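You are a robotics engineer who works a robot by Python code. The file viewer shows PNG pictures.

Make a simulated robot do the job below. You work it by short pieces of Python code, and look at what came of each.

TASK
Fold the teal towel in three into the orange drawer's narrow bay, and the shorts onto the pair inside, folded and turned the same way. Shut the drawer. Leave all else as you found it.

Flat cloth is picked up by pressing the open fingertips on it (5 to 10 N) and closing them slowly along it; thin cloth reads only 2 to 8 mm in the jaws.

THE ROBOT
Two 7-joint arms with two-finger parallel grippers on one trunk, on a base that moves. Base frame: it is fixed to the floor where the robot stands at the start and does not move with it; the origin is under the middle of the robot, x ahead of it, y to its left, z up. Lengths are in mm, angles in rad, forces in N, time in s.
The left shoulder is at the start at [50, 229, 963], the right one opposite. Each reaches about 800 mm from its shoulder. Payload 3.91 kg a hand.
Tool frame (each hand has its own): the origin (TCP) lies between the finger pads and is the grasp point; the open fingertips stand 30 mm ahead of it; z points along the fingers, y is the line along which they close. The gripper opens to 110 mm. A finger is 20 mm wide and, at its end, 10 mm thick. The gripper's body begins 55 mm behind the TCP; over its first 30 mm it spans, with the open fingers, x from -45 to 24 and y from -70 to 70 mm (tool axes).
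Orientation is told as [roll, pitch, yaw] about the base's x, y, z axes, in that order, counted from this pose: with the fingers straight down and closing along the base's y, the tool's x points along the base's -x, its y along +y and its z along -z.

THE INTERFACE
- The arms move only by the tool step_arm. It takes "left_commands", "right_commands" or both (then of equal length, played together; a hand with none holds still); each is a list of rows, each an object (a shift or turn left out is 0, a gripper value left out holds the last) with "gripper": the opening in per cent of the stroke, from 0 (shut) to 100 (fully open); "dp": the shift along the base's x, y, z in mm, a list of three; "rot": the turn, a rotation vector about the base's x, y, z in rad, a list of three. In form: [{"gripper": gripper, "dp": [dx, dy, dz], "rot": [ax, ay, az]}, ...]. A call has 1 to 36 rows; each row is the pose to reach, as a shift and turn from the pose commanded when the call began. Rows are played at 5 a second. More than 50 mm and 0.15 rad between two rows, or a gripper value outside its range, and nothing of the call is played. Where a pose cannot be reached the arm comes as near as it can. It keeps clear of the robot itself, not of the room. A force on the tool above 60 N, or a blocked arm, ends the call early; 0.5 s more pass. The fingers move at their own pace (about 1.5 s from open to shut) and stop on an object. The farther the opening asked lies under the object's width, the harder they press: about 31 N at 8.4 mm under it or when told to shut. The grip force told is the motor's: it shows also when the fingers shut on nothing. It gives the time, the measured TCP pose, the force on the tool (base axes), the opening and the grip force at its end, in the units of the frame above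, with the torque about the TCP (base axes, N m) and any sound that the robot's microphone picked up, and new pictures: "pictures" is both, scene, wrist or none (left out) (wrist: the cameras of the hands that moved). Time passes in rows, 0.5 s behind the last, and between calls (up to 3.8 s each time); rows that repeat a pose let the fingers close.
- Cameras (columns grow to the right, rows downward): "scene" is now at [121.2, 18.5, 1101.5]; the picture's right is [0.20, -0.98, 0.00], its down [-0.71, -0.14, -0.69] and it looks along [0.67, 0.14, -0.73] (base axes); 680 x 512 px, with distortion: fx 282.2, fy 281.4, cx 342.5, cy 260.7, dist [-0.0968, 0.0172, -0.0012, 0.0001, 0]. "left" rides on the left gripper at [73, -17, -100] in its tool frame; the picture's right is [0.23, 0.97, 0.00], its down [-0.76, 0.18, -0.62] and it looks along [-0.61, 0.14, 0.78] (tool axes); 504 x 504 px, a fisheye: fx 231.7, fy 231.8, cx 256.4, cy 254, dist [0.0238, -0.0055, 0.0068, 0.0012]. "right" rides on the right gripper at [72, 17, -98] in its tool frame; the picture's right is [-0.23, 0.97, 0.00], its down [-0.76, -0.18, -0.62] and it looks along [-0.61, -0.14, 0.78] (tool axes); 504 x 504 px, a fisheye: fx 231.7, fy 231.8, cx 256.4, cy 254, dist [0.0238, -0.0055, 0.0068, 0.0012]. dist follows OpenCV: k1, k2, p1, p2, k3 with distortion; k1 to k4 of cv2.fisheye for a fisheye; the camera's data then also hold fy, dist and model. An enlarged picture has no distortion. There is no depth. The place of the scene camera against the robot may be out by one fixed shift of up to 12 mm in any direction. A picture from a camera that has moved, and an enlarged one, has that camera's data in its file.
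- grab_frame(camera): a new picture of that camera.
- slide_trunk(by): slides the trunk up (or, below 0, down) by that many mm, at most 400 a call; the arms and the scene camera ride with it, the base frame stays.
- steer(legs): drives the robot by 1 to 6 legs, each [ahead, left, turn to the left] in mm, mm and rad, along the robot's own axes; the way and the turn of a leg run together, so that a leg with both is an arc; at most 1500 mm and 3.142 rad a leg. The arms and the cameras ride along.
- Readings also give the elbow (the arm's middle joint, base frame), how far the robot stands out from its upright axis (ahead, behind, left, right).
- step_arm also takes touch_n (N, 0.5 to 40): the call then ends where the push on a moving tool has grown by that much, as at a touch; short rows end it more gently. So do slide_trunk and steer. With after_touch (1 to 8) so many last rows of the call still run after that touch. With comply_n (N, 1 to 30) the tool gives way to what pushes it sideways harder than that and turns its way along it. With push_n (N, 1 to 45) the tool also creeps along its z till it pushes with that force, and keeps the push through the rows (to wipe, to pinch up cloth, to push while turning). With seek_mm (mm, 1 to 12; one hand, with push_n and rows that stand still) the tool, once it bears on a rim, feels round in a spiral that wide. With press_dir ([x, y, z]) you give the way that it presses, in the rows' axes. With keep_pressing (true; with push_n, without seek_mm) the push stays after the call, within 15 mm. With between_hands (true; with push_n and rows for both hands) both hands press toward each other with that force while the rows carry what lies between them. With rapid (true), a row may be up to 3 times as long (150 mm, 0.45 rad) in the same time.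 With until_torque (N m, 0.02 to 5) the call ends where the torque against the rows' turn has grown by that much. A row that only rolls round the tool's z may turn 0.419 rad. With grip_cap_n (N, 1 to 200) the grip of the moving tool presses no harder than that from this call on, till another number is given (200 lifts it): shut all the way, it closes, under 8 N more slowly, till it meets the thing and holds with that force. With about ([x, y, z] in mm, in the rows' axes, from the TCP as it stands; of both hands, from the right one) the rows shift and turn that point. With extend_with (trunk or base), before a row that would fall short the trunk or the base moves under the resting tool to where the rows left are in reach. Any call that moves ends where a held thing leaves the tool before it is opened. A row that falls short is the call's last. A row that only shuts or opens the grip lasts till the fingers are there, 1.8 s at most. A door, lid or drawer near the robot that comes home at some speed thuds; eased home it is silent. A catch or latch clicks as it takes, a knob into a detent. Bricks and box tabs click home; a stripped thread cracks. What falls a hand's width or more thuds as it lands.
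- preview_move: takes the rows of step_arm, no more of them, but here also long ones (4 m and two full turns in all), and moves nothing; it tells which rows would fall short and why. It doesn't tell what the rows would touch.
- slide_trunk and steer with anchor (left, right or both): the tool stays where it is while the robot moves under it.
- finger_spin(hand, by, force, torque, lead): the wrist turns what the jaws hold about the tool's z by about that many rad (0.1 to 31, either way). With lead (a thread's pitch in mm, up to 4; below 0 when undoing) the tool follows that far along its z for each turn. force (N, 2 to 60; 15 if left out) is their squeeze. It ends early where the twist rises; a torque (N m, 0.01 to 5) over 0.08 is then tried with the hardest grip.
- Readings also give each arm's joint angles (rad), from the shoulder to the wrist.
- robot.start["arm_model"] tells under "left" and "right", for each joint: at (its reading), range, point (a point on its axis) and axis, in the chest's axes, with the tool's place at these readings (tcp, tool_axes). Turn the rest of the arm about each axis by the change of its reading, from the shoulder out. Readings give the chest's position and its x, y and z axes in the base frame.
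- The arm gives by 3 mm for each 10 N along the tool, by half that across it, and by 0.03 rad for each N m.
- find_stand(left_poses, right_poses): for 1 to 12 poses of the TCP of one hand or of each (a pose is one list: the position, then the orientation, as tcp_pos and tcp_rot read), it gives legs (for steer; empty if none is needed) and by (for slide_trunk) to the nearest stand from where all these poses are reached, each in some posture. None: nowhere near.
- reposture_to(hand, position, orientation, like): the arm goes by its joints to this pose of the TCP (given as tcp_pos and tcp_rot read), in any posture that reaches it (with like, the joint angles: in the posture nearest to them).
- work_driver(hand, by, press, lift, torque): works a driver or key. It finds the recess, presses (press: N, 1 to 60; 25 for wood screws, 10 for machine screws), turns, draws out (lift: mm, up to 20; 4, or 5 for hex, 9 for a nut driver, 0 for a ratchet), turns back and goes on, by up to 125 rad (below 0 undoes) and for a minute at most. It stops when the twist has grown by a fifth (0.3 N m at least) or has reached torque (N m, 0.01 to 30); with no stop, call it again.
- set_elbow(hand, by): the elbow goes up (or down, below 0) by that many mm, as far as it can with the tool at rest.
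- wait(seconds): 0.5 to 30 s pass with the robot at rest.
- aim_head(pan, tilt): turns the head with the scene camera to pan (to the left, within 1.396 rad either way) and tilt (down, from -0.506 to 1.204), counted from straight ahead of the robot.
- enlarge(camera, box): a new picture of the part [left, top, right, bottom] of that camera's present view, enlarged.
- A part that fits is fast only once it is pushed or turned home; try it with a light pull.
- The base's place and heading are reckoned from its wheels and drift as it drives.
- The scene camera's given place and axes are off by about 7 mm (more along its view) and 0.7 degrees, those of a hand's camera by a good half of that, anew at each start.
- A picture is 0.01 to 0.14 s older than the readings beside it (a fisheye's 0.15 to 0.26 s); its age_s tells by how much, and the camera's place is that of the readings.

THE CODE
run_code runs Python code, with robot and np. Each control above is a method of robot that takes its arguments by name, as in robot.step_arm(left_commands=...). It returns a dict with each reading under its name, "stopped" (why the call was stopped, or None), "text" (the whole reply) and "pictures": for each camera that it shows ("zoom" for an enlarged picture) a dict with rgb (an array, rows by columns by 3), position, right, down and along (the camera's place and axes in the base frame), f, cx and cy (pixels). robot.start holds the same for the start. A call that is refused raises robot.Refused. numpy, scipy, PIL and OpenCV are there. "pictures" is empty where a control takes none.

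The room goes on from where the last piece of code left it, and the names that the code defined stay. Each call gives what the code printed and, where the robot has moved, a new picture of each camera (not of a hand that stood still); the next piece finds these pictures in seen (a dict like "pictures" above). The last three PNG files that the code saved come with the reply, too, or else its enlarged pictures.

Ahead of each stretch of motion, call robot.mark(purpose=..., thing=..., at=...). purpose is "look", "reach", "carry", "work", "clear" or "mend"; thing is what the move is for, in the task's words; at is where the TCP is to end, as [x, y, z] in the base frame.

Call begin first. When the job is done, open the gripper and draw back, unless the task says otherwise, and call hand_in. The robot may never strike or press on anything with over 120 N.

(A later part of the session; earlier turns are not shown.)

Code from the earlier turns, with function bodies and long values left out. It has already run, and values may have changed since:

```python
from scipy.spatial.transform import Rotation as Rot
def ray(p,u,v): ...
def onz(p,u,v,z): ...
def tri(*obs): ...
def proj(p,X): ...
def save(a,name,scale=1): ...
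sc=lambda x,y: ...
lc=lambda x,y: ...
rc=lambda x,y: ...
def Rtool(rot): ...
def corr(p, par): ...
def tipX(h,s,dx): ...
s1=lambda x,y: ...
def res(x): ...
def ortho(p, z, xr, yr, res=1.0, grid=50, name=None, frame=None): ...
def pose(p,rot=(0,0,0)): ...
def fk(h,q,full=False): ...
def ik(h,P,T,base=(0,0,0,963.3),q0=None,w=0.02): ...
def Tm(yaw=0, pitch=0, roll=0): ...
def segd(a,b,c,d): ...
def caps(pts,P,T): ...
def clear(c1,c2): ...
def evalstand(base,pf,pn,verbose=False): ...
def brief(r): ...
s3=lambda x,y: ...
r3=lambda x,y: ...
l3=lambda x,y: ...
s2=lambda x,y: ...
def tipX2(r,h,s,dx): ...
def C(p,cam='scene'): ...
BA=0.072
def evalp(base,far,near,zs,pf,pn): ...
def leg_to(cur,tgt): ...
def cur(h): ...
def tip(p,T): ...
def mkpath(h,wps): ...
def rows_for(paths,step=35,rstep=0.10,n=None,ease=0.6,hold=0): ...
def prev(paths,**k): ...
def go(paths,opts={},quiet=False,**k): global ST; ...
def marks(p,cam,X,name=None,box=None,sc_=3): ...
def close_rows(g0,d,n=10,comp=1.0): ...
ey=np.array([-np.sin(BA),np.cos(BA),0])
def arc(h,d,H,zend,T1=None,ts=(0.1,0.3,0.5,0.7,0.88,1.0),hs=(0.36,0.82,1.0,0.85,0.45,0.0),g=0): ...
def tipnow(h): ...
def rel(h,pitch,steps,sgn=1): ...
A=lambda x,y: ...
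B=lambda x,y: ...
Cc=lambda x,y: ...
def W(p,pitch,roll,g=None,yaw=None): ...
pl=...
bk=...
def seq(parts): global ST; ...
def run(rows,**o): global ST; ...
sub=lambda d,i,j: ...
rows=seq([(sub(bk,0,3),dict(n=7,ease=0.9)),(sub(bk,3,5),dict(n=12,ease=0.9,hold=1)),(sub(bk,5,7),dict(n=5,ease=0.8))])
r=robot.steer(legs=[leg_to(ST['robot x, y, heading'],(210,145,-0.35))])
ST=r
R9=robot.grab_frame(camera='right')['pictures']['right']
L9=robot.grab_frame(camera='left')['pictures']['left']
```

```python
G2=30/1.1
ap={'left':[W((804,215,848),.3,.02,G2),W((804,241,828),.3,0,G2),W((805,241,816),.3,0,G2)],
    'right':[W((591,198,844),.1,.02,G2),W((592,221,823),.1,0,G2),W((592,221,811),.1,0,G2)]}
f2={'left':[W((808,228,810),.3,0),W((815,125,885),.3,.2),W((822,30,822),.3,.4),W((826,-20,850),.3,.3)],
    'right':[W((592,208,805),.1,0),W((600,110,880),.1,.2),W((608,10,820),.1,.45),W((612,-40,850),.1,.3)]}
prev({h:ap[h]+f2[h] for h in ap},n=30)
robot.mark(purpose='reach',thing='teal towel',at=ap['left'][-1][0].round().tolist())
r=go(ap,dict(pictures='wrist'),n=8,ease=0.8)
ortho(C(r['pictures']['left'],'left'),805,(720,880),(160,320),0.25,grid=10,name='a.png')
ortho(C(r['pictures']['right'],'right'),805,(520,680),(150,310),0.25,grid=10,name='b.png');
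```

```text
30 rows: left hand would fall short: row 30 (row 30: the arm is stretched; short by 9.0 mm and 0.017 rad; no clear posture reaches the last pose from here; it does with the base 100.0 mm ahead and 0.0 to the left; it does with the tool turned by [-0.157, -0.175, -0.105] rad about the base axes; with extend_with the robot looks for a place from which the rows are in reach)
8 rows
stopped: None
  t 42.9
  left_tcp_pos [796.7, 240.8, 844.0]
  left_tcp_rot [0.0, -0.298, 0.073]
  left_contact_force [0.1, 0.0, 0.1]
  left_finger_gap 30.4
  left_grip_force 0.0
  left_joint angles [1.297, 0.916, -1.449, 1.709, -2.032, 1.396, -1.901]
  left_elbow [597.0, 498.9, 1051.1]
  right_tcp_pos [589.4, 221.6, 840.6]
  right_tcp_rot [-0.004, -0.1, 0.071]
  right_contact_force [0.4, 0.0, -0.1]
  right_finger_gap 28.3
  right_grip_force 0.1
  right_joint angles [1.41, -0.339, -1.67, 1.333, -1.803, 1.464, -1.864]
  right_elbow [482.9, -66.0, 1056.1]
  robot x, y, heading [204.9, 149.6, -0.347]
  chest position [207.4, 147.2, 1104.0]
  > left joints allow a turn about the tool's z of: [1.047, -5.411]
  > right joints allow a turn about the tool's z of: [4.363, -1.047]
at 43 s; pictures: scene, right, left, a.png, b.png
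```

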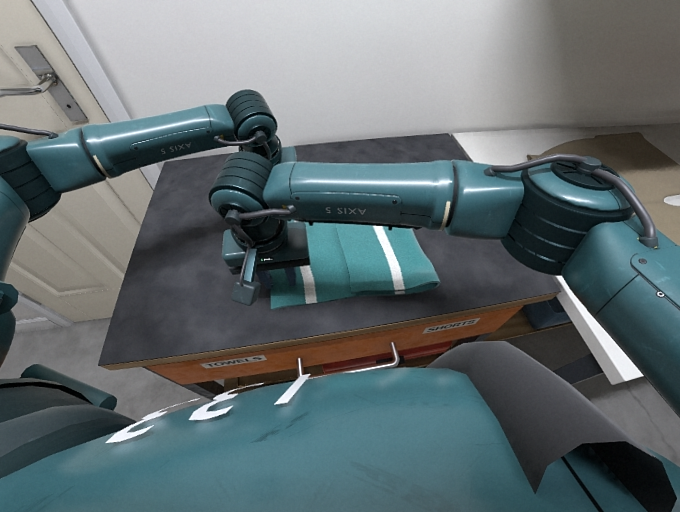

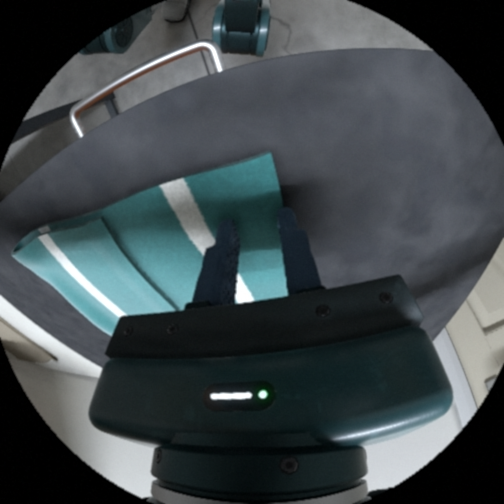

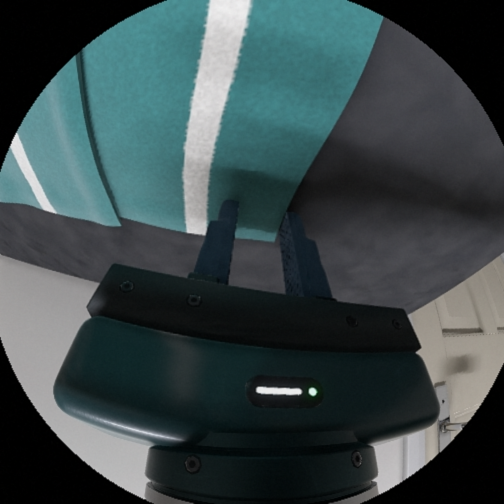

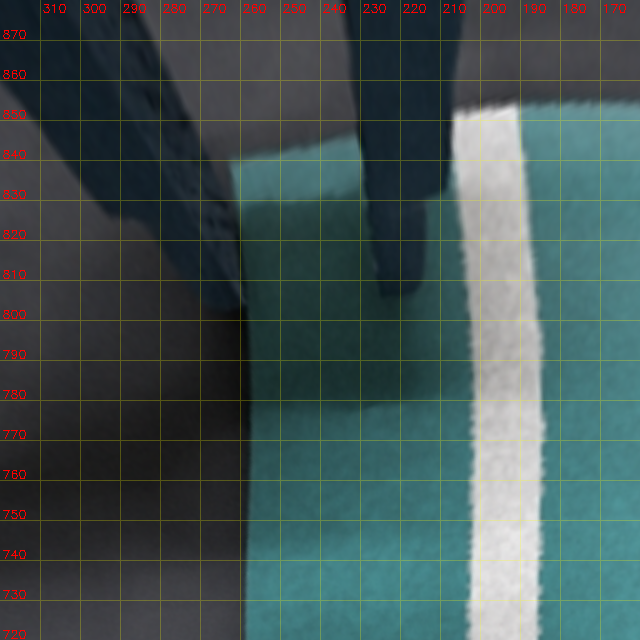

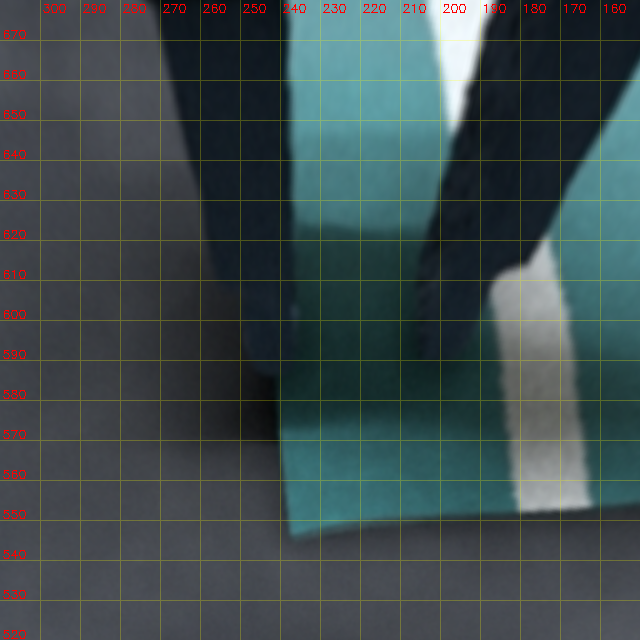

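```python
robot.mark(purpose='work',thing='teal towel',at=[797,223,838])
rl=[dict(dp=[0,-4,-1.5]),dict(dp=[0,-5,-3])]+[dict(dp=[0,-5,-3])]*3
rr=[dict(dp=[0,-2.5,-2]),dict(dp=[0,-3,-3.5])]+[dict(dp=[0,-3,-3.5])]*3
r=robot.step_arm(left_commands=rl,right_commands=rr,push_n=7);ST=r
print(r['left_tcp_pos'],r['left_contact_force'],r['right_tcp_pos'],r['right_contact_force'])
if r['left_contact_force'][2]>4 and r['right_contact_force'][2]>4:
    r=robot.step_arm(left_commands=close_rows(30.4,-ey,6)[:-1],right_commands=close_rows(28.3,-ey,6)[:-1],push_n=7,pictures='both');ST=r;brief(r)
    save(r['pictures']['left']['rgb'][100:330,140:400],'a.png',3.5)
    save(r['pictures']['right']['rgb'][100:330,140:400],'b.png',3.5)
```

```text
[797.4, 236.0, 838.3] [-2.3, 2.5, 8.1] [588.9, 218.9, 834.9] [-0.3, 1.5, 7.7]
stopped: None
  t 46.2
  left_tcp_pos [798.7, 223.8, 838.5]
  left_tcp_rot [0.003, -0.305, 0.075]
  left_contact_force [0.0, 4.0, 5.8]
  left_finger_gap 0.0
  left_grip_force 21.4
  left_joint angles [1.292, 0.86, -1.456, 1.674, -2.053, 1.4, -1.874]
  left_elbow [603.8, 484.2, 1045.7]
  right_tcp_pos [589.8, 207.4, 834.9]
  right_tcp_rot [0.003, -0.097, 0.075]
  right_contact_force [-1.5, 0.9, 7.7]
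  right_finger_gap 0.0
  right_grip_force 24.8
  right_joint angles [1.405, -0.29, -1.681, 1.375, -1.806, 1.445, -1.871]
  right_elbow [482.9, -81.0, 1054.1]
  robot x, y, heading [204.9, 149.7, -0.347]
  chest position [206.3, 147.8, 1103.9]
  > left joints allow a turn about the tool's z of: [1.222, -5.411]
  > right joints allow a turn about the tool's z of: [4.887, -1.047]
at 46 s; pictures: scene, right, left, a.png, b.png
```

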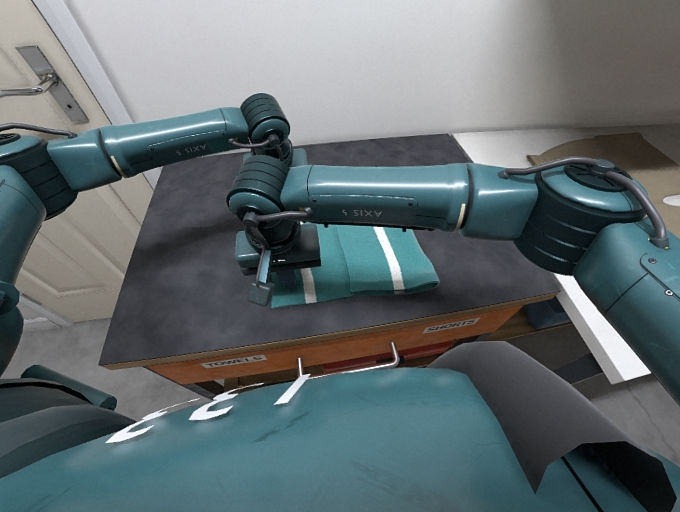

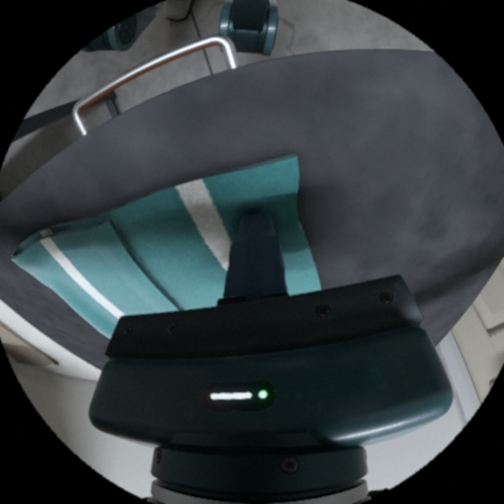

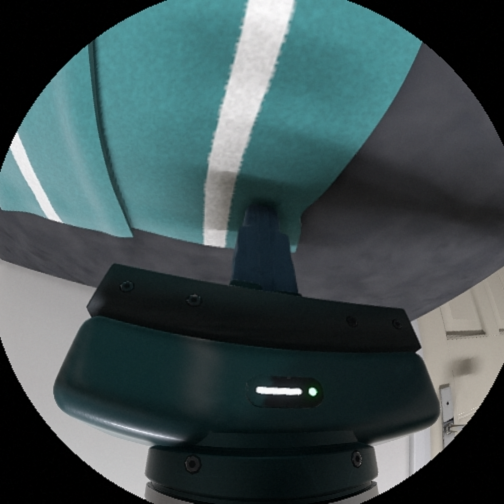

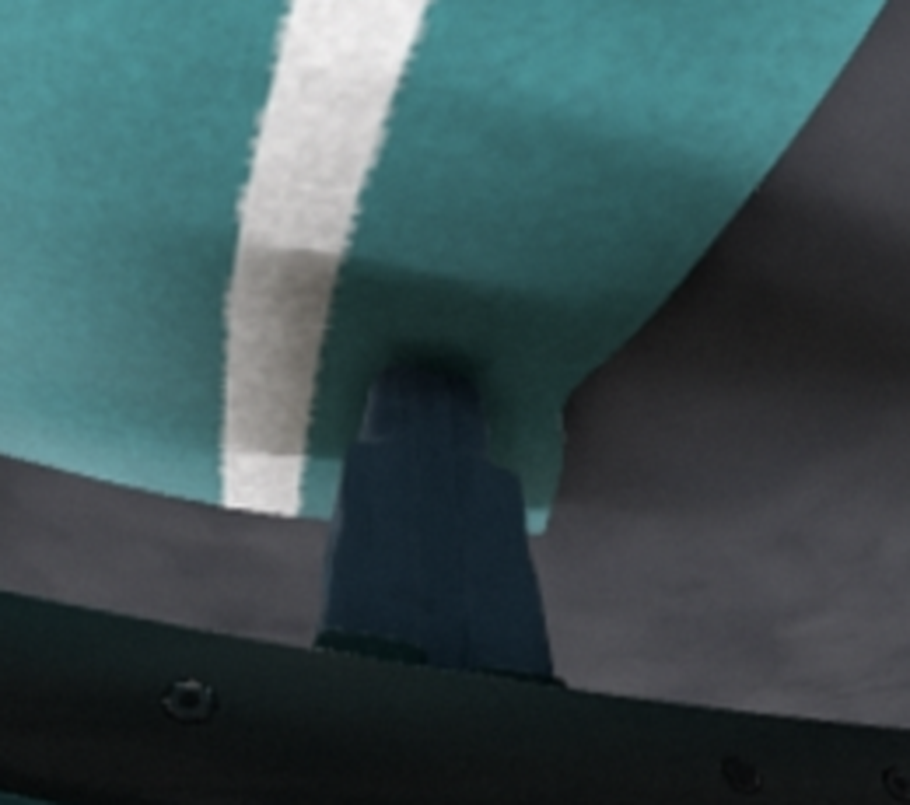

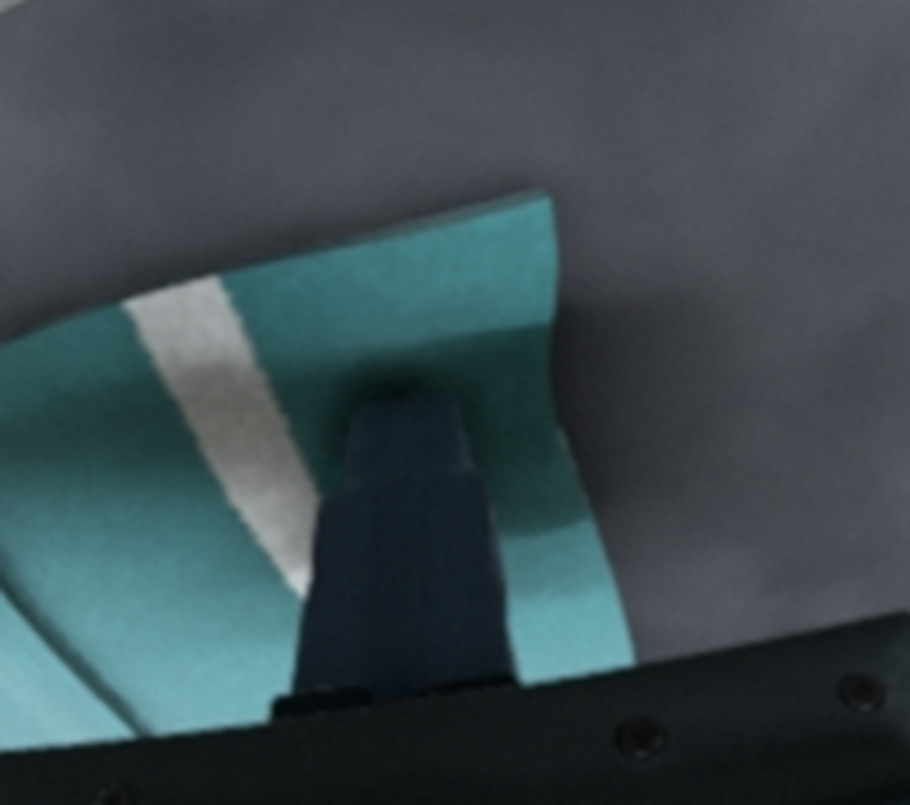

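```python
G3=46/1.1
ap={'left':[W((807,224,817),.3,0,0),W((802,229,818),.3,0,G3)],
    'right':[W((593,208,812),.1,0,0),W((592,211,813),.1,0,G3)]}
robot.mark(purpose='mend',thing='teal towel',at=ap['left'][-1][0].round().tolist())
rows=seq([(sub(ap,0,1),dict(n=2,ease=0)),(sub(ap,1,2),dict(n=4,ease=0))])
r=run(rows,pictures='wrist')
ortho(C(r['pictures']['left'],'left'),805,(720,880),(160,320),0.25,grid=10,name='a.png')
ortho(C(r['pictures']['right'],'right'),805,(520,680),(150,310),0.25,grid=10,name='b.png');
```

```text
6 rows
stopped: None
  t 47.8
  left_tcp_pos [793.6, 227.7, 843.4]
  left_tcp_rot [-0.002, -0.295, 0.066]
  left_contact_force [0.1, -0.1, 0.1]
  left_finger_gap 45.8
  left_grip_force 0.1
  left_joint angles [1.297, 0.885, -1.449, 1.703, -2.035, 1.407, -1.881]
  left_elbow [600.9, 491.2, 1048.9]
  right_tcp_pos [590.0, 209.2, 839.1]
  right_tcp_rot [-0.003, -0.101, 0.068]
  right_contact_force [-0.1, -0.3, 0.2]
  right_finger_gap 45.8
  right_grip_force 0.0
  right_joint angles [1.415, -0.3, -1.677, 1.374, -1.803, 1.457, -1.859]
  right_elbow [484.2, -78.0, 1057.0]
  robot x, y, heading [204.9, 149.7, -0.347]
  chest position [207.2, 147.6, 1103.9]
  > left joints allow a turn about the tool's z of: [1.222, -5.411]
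  > right joints allow a turn about the tool's z of: [4.887, -1.047]
at 48 s; pictures: scene, right, left, a.png, b.png
```

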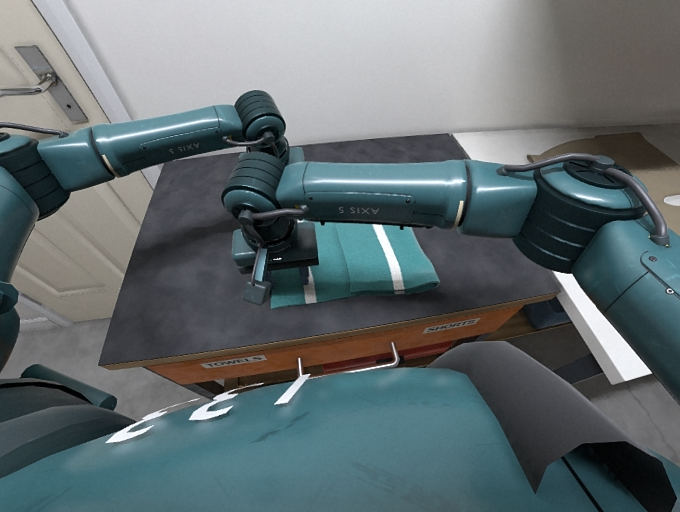

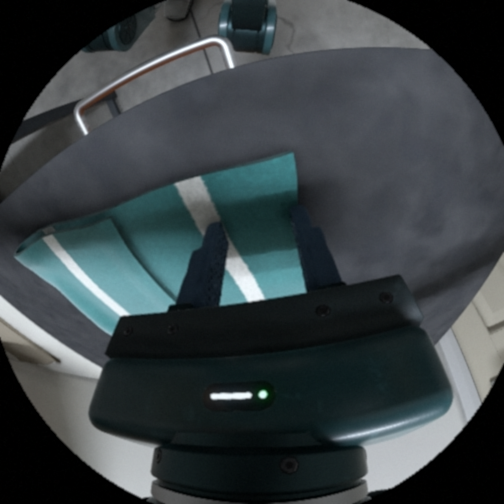

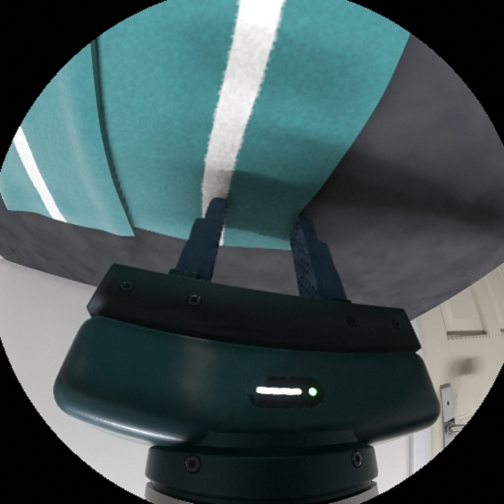

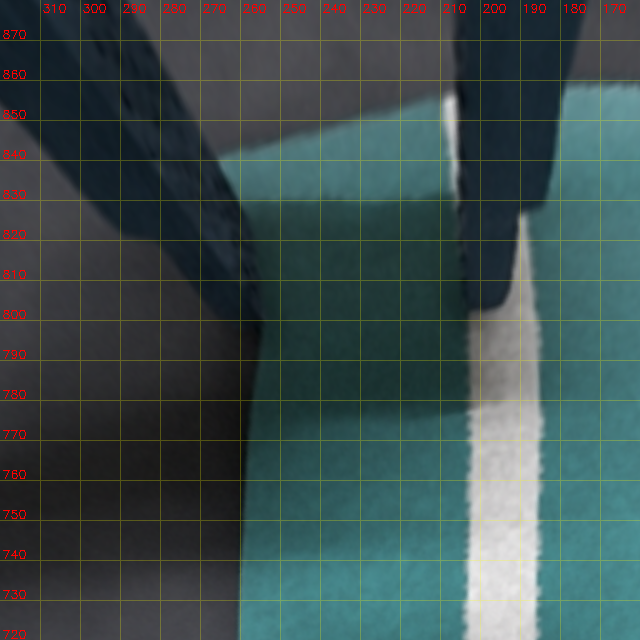

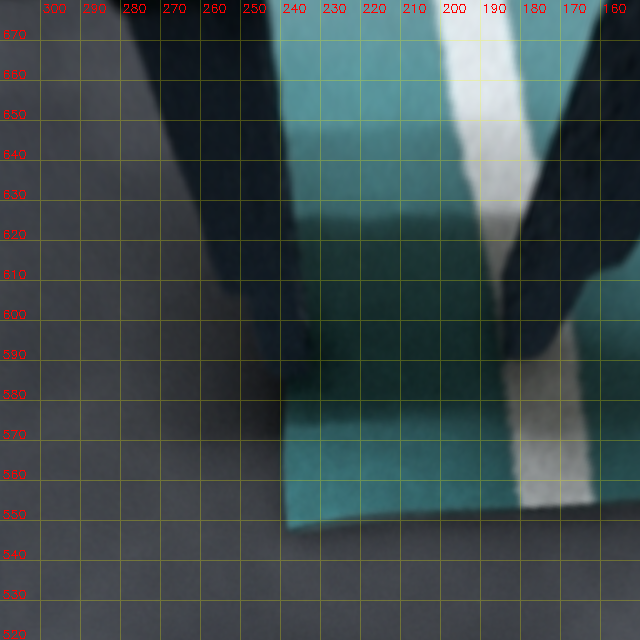

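```python
robot.mark(purpose='work',thing='teal towel',at=[795,201,838])
rl=[dict(dp=[0,-5,-0.5]),dict(dp=[0,-6.5,-2])]+[dict(dp=[0,-6.5,-2])]*3
rr=[dict(dp=[0,-3.5,-0.5]),dict(dp=[0,-4.5,-2])]+[dict(dp=[0,-4.5,-2])]*3
r=robot.step_arm(left_commands=rl,right_commands=rr,push_n=7);ST=r
print(r['left_tcp_pos'],r['left_contact_force'],r['right_tcp_pos'],r['right_contact_force'])
if r['left_contact_force'][2]>4 and r['right_contact_force'][2]>4:
    r=robot.step_arm(left_commands=close_rows(45.8,-ey,10)[:-2],right_commands=close_rows(45.8,-ey,10)[:-2],push_n=7,pictures='both');ST=r;brief(r)
    save(r['pictures']['left']['rgb'][100:330,140:400],'a.png',3.5)
    save(r['pictures']['right']['rgb'][100:330,140:400],'b.png',3.5)
```

```text
[794.4, 222.1, 838.2] [-2.4, 3.4, 6.8] [589.9, 206.2, 835.1] [1.5, 1.1, 7.2]
stopped: None
  t 51.2
  left_tcp_pos [796.5, 201.7, 838.6]
  left_tcp_rot [0.003, -0.293, 0.068]
  left_contact_force [-3.2, 4.7, 7.8]
  left_finger_gap 6.0
  left_grip_force 22.4
  left_joint angles [1.297, 0.798, -1.456, 1.641, -2.047, 1.419, -1.859]
  left_elbow [612.1, 465.9, 1044.0]
  right_tcp_pos [591.3, 187.3, 835.1]
  right_tcp_rot [0.007, -0.105, 0.073]
  right_contact_force [1.8, 5.0, 7.5]
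  right_finger_gap 5.2
  right_grip_force 17.9
  right_joint angles [1.415, -0.223, -1.684, 1.44, -1.808, 1.435, -1.869]
  right_elbow [483.1, -102.0, 1055.1]
  robot x, y, heading [204.9, 149.7, -0.347]
  chest position [206.2, 148.0, 1104.0]
  > left joints allow a turn about the tool's z of: [1.222, -5.411]
  > right joints allow a turn about the tool's z of: [5.236, -1.047]
at 51 s; pictures: scene, right, left, a.png, b.png
```

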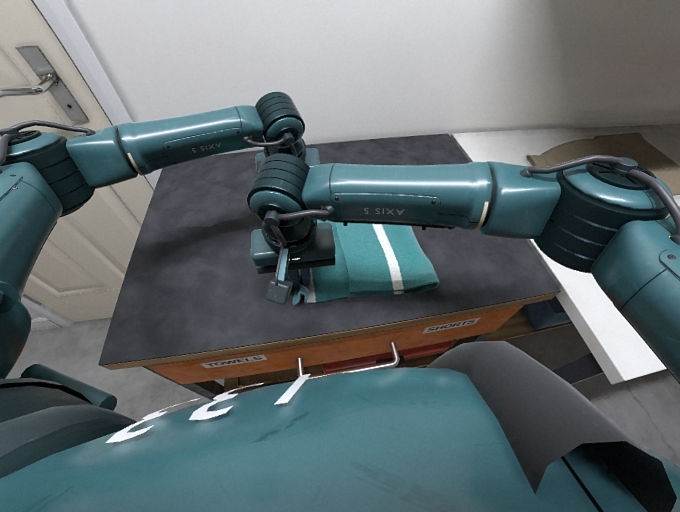

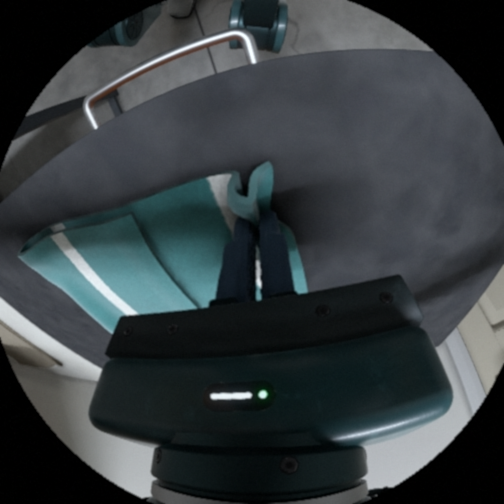

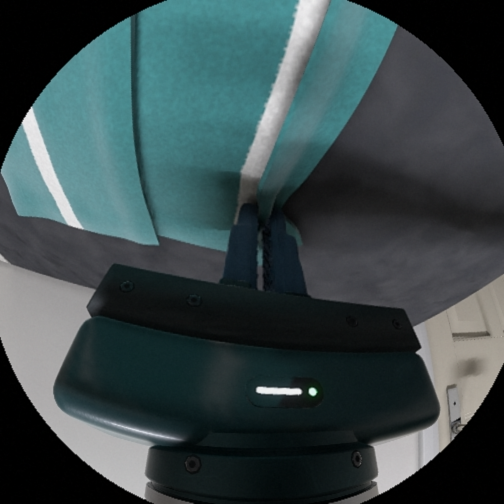

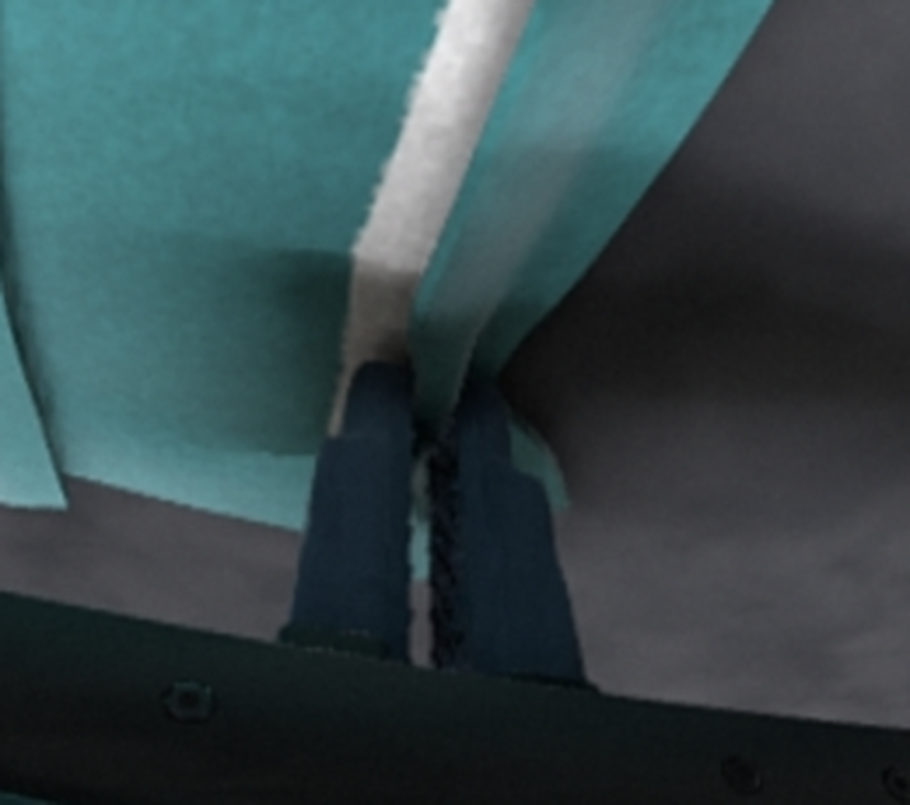

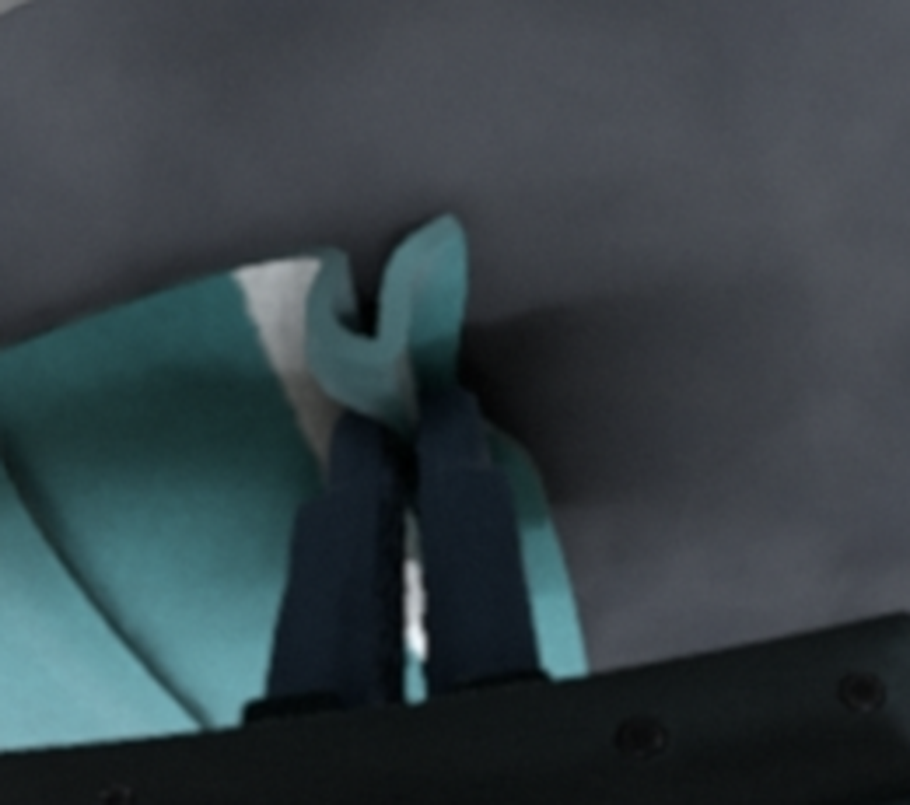

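```python
tl=tipnow('left');tr=tipnow('right');print(tl,tr)
f2={'left':arc('left',(8,50-tl[1]),52,824.5,Tm(BA,0.3,0.6)),'right':arc('right',(8,28-tr[1]),52,820,Tm(BA,0.15,0.7))}
prev(f2,n=18)
```

```text
[805.139 202.379 809.879] [594.42  187.739 805.266]
18 rows: every row is in reach
at 51 s; pictures: scene
```

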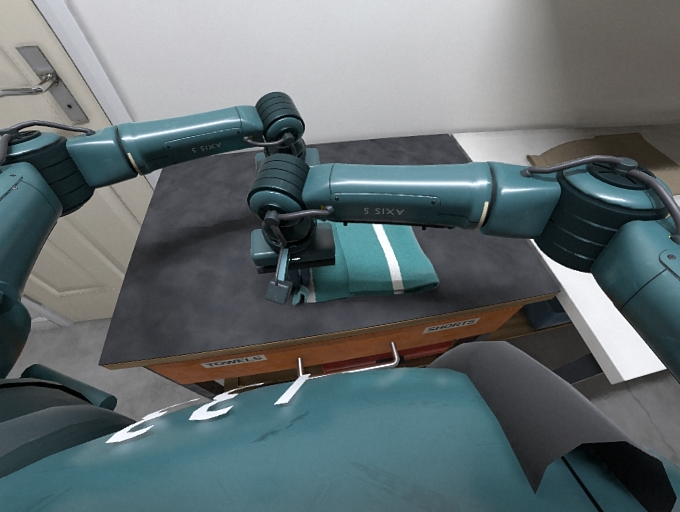

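```python
robot.mark(purpose='work',thing='teal towel',at=f2['left'][-1][0].round().tolist())
r=go(f2,dict(pictures='both'),n=18)
ortho(C(r['pictures']['scene']),810,(450,1000),(-200,350),0.8,name='a.png')
save(r['pictures']['left']['rgb'][20:330,60:460],'b.png',2.5)
save(r['pictures']['right']['rgb'][20:330,60:460],'c.png',2.5)
```

```text
18 rows
stopped: None
  t 55.3
  left_tcp_pos [805.5, 31.4, 845.2]
  left_tcp_rot [0.619, -0.246, -0.096]
  left_contact_force [-2.1, 0.9, 1.8]
  left_finger_gap 4.4
  left_grip_force 31.0
  left_joint angles [1.396, -0.276, -1.71, 0.311, -2.107, 1.721, -2.208]
  left_elbow [568.0, 150.9, 1050.1]
  right_tcp_pos [599.9, 5.6, 839.5]
  right_tcp_rot [0.698, -0.115, -0.028]
  right_contact_force [2.4, 1.4, 1.4]
  right_finger_gap 4.7
  right_grip_force 31.1
  right_joint angles [1.114, 0.586, -1.368, 1.749, -1.487, 1.026, -2.51]
  right_elbow [353.1, -312.9, 989.1]
  robot x, y, heading [204.9, 149.7, -0.347]
  chest position [206.7, 147.4, 1103.9]
  > left joints allow a turn about the tool's z of: [0.698, -5.236]
  > right joints allow a turn about the tool's z of: [5.585, -0.349]
at 55 s; pictures: scene, right, left, a.png, b.png, c.png
```

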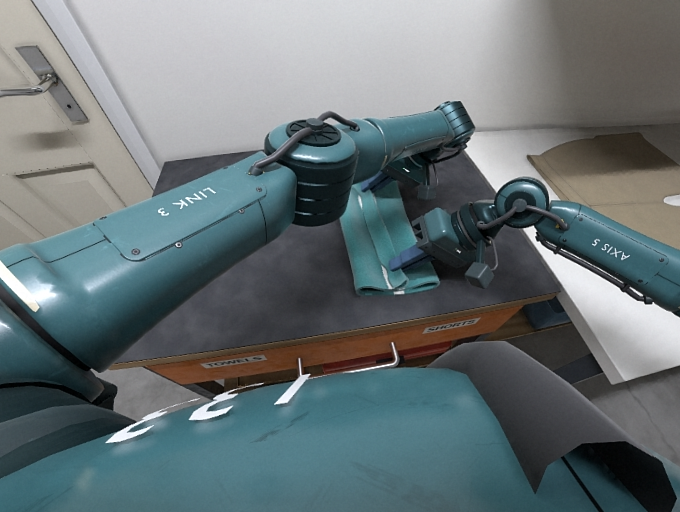

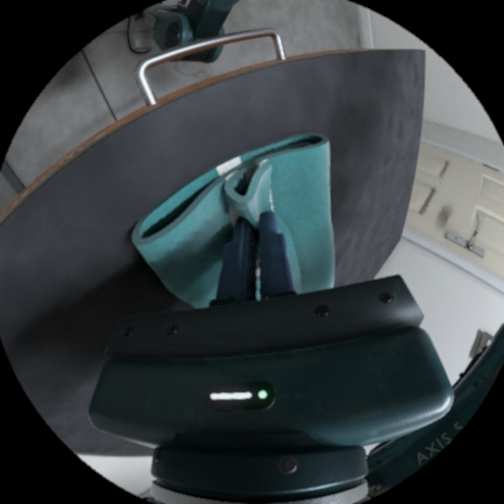

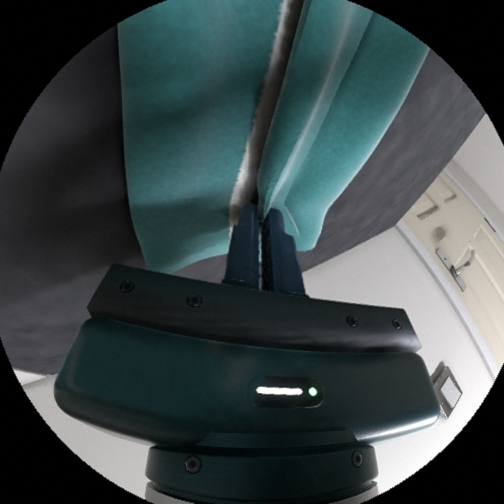

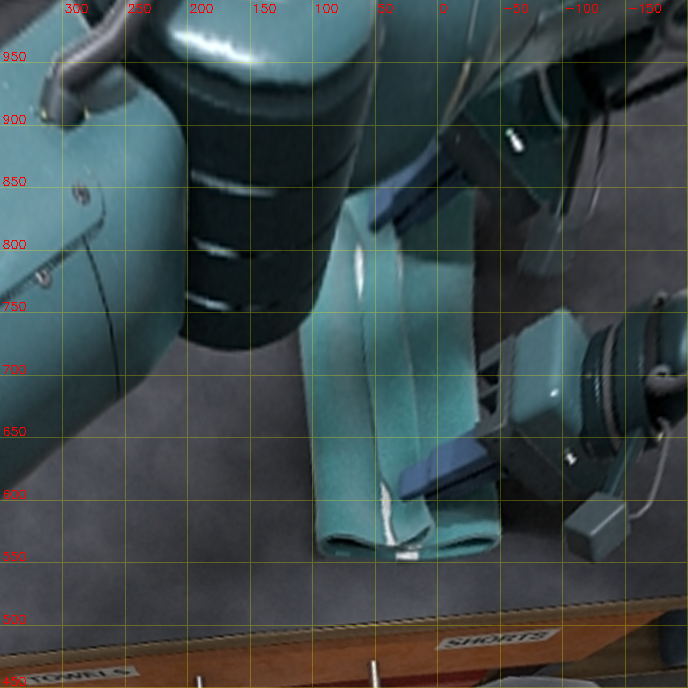

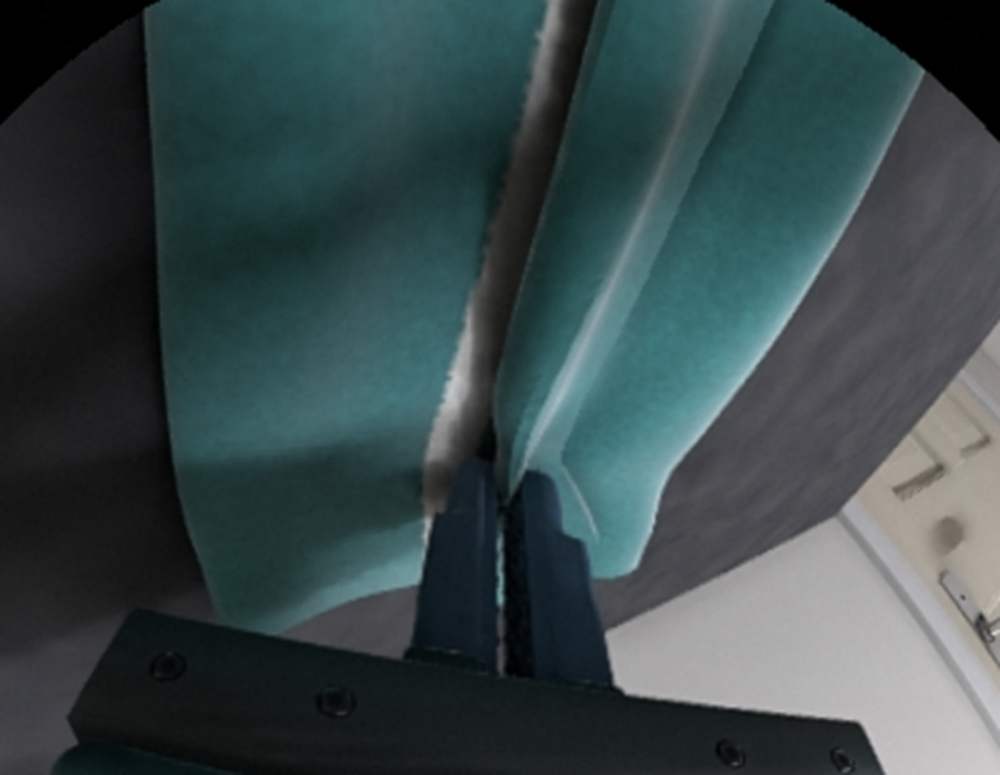

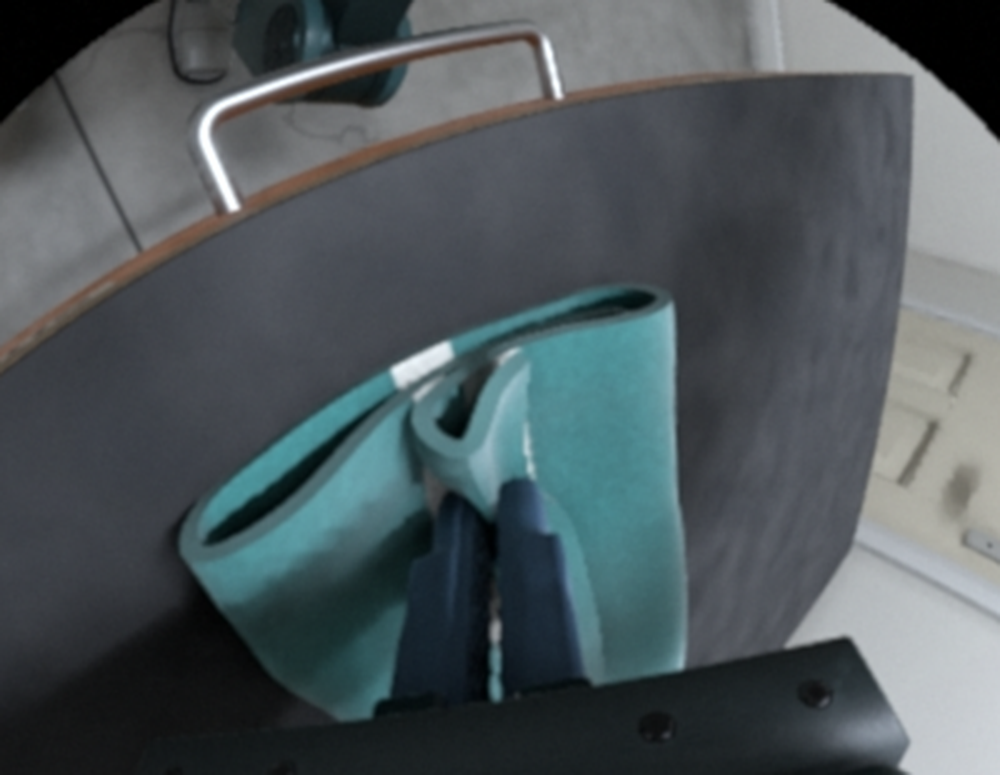

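```python
def open_from(h,gap,T1,dz,dy=0,s=-1):
    P0,T0,g0=cur(h);Lp=P0+30*T0[:,2]+s*T0[:,1]*g0*1.1/2
    c=Lp-s*T1[:,1]*gap/2+[0,0,dz]+ey*dy
    return (tip(c,T1),T1,gap/1.1)
op={'left':[open_from('left',12,Tm(BA,.3,.58),3),open_from('left',48,Tm(BA,.3,.45),4)],'right':[open_from('right',12,Tm(BA,.15,.66),3),open_from('right',48,Tm(BA,.12,.48),3)]}
robot.mark(purpose='clear',thing='teal towel',at=op['left'][-1][0].round().tolist())
r=go(op,dict(pictures='both'),n=6,ease=0.2)
save(r['pictures']['left']['rgb'][20:330,60:460],'b.png',2.5)
save(r['pictures']['right']['rgb'][20:330,60:460],'c.png',2.5)
a=robot.enlarge(camera='scene',box=[320,170,460,310])['pictures']['zoom'];save(a['rgb'],'a.png',1.6)
```

```text
6 rows
stopped: None
  t 56.8
  left_tcp_pos [804.1, 54.7, 860.1]
  left_tcp_rot [0.466, -0.276, -0.07]
  left_contact_force [0.1, 0.1, 0.1]
  left_finger_gap 47.6
  left_grip_force 0.1
  left_joint angles [1.447, 0.059, -1.634, 0.888, -2.061, 1.752, -1.972]
  left_elbow [621.0, 240.0, 1064.0]
  right_tcp_pos [599.5, 29.9, 855.1]
  right_tcp_rot [0.477, -0.1, 0.018]
  right_contact_force [0.1, -0.2, 0.1]
  right_finger_gap 47.8
  right_grip_force 0.2
  right_joint angles [1.257, 0.459, -1.45, 1.775, -1.628, 1.171, -2.276]
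  right_elbow [393.9, -290.2, 1018.0]
  robot x, y, heading [204.9, 149.7, -0.347]
  chest position [207.1, 147.6, 1103.8]
  > left joints allow a turn about the tool's z of: [1.047, -5.236]
  > right joints allow a turn about the tool's z of: [5.236, -0.698]
at 57 s; pictures: scene, right, left, b.png, c.png, a.png
```

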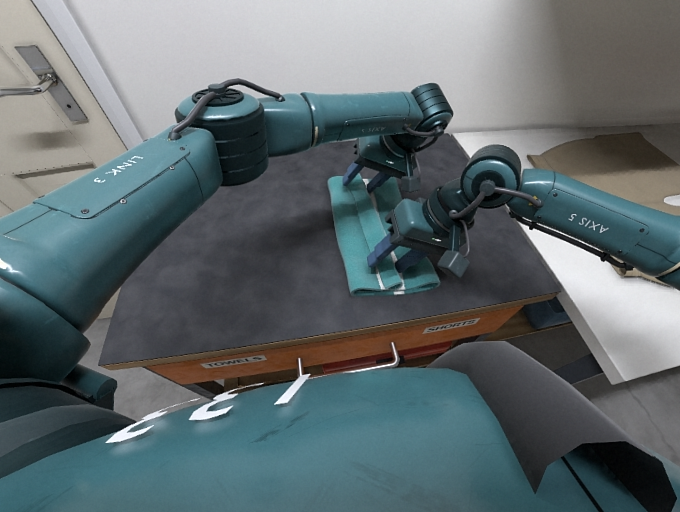

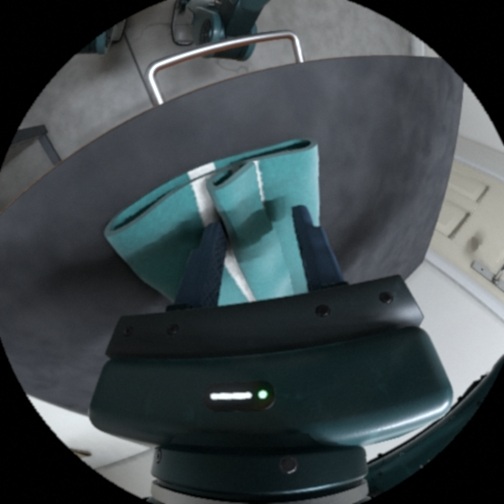

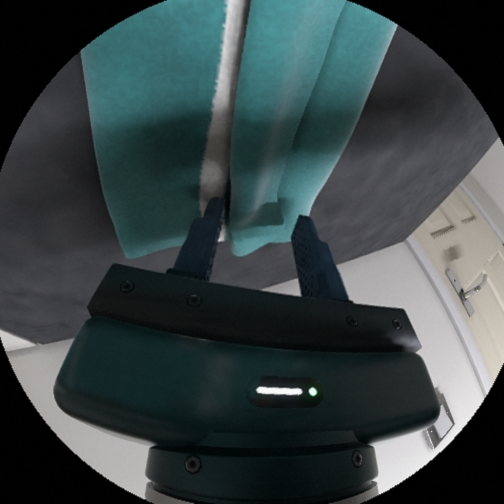

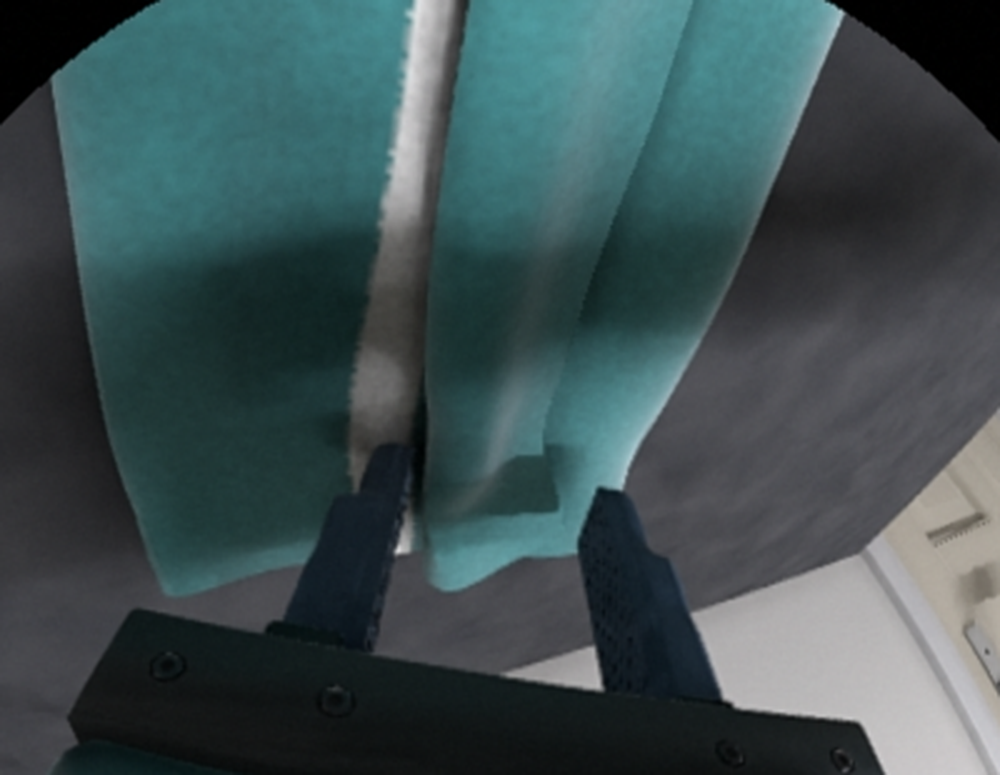

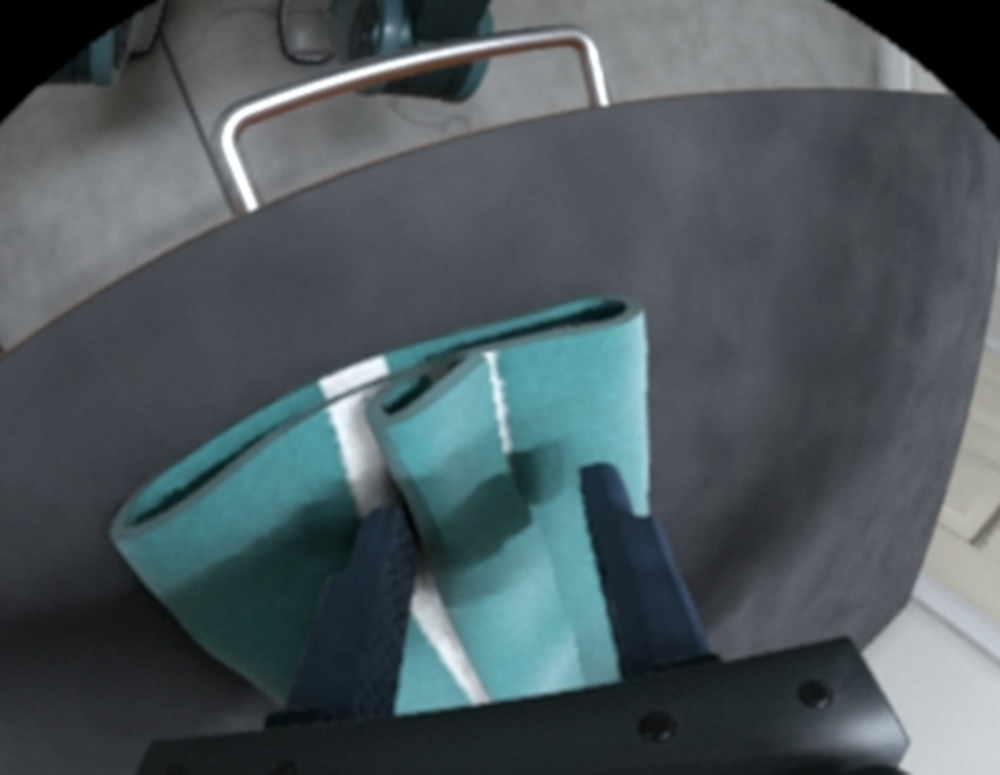

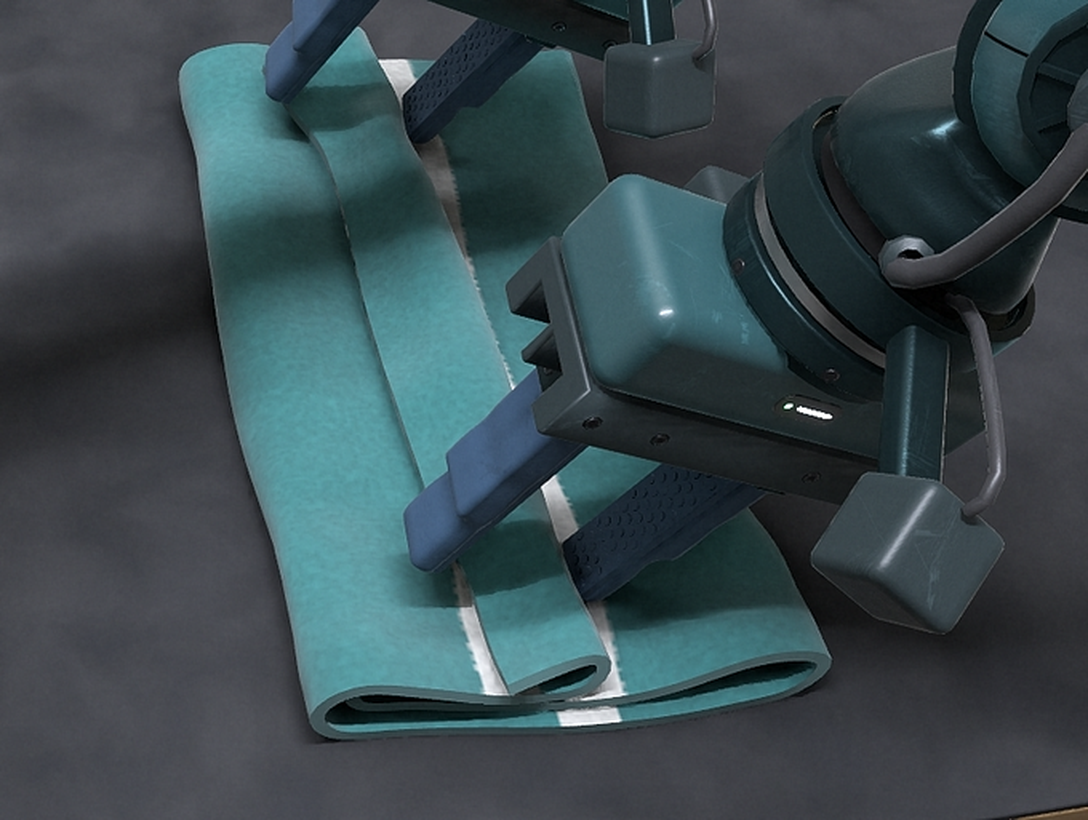

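```python
Lp=r['pictures']['left'];Rp=r['pictures']['right']
A=lambda x,y:(C(a),x/1.6,y/1.6)
Bq=lambda x,y:(C(Rp,'right'),60+x/2.5-.3,20+y/2.5-.3);Cq=lambda x,y:(C(Lp,'left'),60+x/2.5-.3,20+y/2.5-.3)
print('hem corner',tri(A(512,695),Bq(478,353)))
print('hem loop',tri(A(609,668),Bq(368,408)))
print('fold2',tri(A(308,718),Bq(642,308)))
print('fold1',tri(A(830,660),Bq(112,535)))
print('base stripe',tri(A(560,727),Bq(385,358)),tri(A(620,722),Bq(320,381)))
print('inner stripe',tri(A(624,695),Bq(327,408)))
for uv in [(475,620),(460,565),(420,480),(385,370),(355,260),(330,165),(287,107)]: print('edge',onz(*A(*uv),816))
for uv in [(590,610),(545,490),(510,380),(465,250),(420,160),(380,65)]: print('loop',onz(*A(*uv),816))
print('R', [onz(*Bq(*uv),816).round(1) for uv in [(510,470),(530,525),(555,590)]])
print('L', [onz(*Cq(*uv),819).round(1) for uv in [(555,510),(545,440),(580,320),(620,210)]])
for h in('left','right'):
    P,T,g=cur(h);X=P+T@[0,g*1.1/2+5,30];print(h,X,proj(C(a),X)*1.6,proj(C(a),P+T@[0,-g*1.1/2-5,30])*1.6)
```

```text
hem corner (array([557. ,  49.2, 826.5]), [2.1, 2.1])
hem loop (array([561.3,  20.2, 827.6]), [0.8, 0.8])
fold2 (array([560.4, 106.9, 818.2]), [3.2, 3.2])
fold1 (array([573.8, -54.2, 801.8]), [1.6, 1.6])
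base stripe (array([557.7,  32.3, 804.3]), [2.3, 2.3]) (array([557.8,  14.2, 803.9]), [2.0, 2.0])
inner stripe (array([562.9,  13. , 810.6]), [1.9, 1.9])
edge [587.191  53.092 816.   ]
edge [607.494  54.467 816.   ]
edge [641.36   62.081 816.   ]
edge [688.893  67.252 816.   ]
edge [741.68  71.24 816.  ]
edge [792.319  74.729 816.   ]
edge [826.792  87.716 816.   ]
loop [587.841  18.011 816.   ]
loop [634.032  23.057 816.   ]
loop [680.937  26.114 816.   ]
loop [743.389  31.473 816.   ]
loop [792.245  40.801 816.   ]
loop [849.05   48.739 816.   ]
R [array([601.3,  57.8, 816. ]), array([623.9,  61.5, 816. ]), array([656.7,  67.5, 816. ])]
L [array([842.4, 105.3, 819. ]), array([808. ,  87.6, 819. ]), array([766.8,  81.5, 819. ]), array([737.1,  79.3, 819. ])]
left [810.61   93.548 846.764] [[276.12   69.058]] [[410.862 109.812]]
right [600.126  69.365 841.784] [[421.947 538.417]] [[579.162 568.078]]
at 57 s; pictures: none, as the robot has not moved
```

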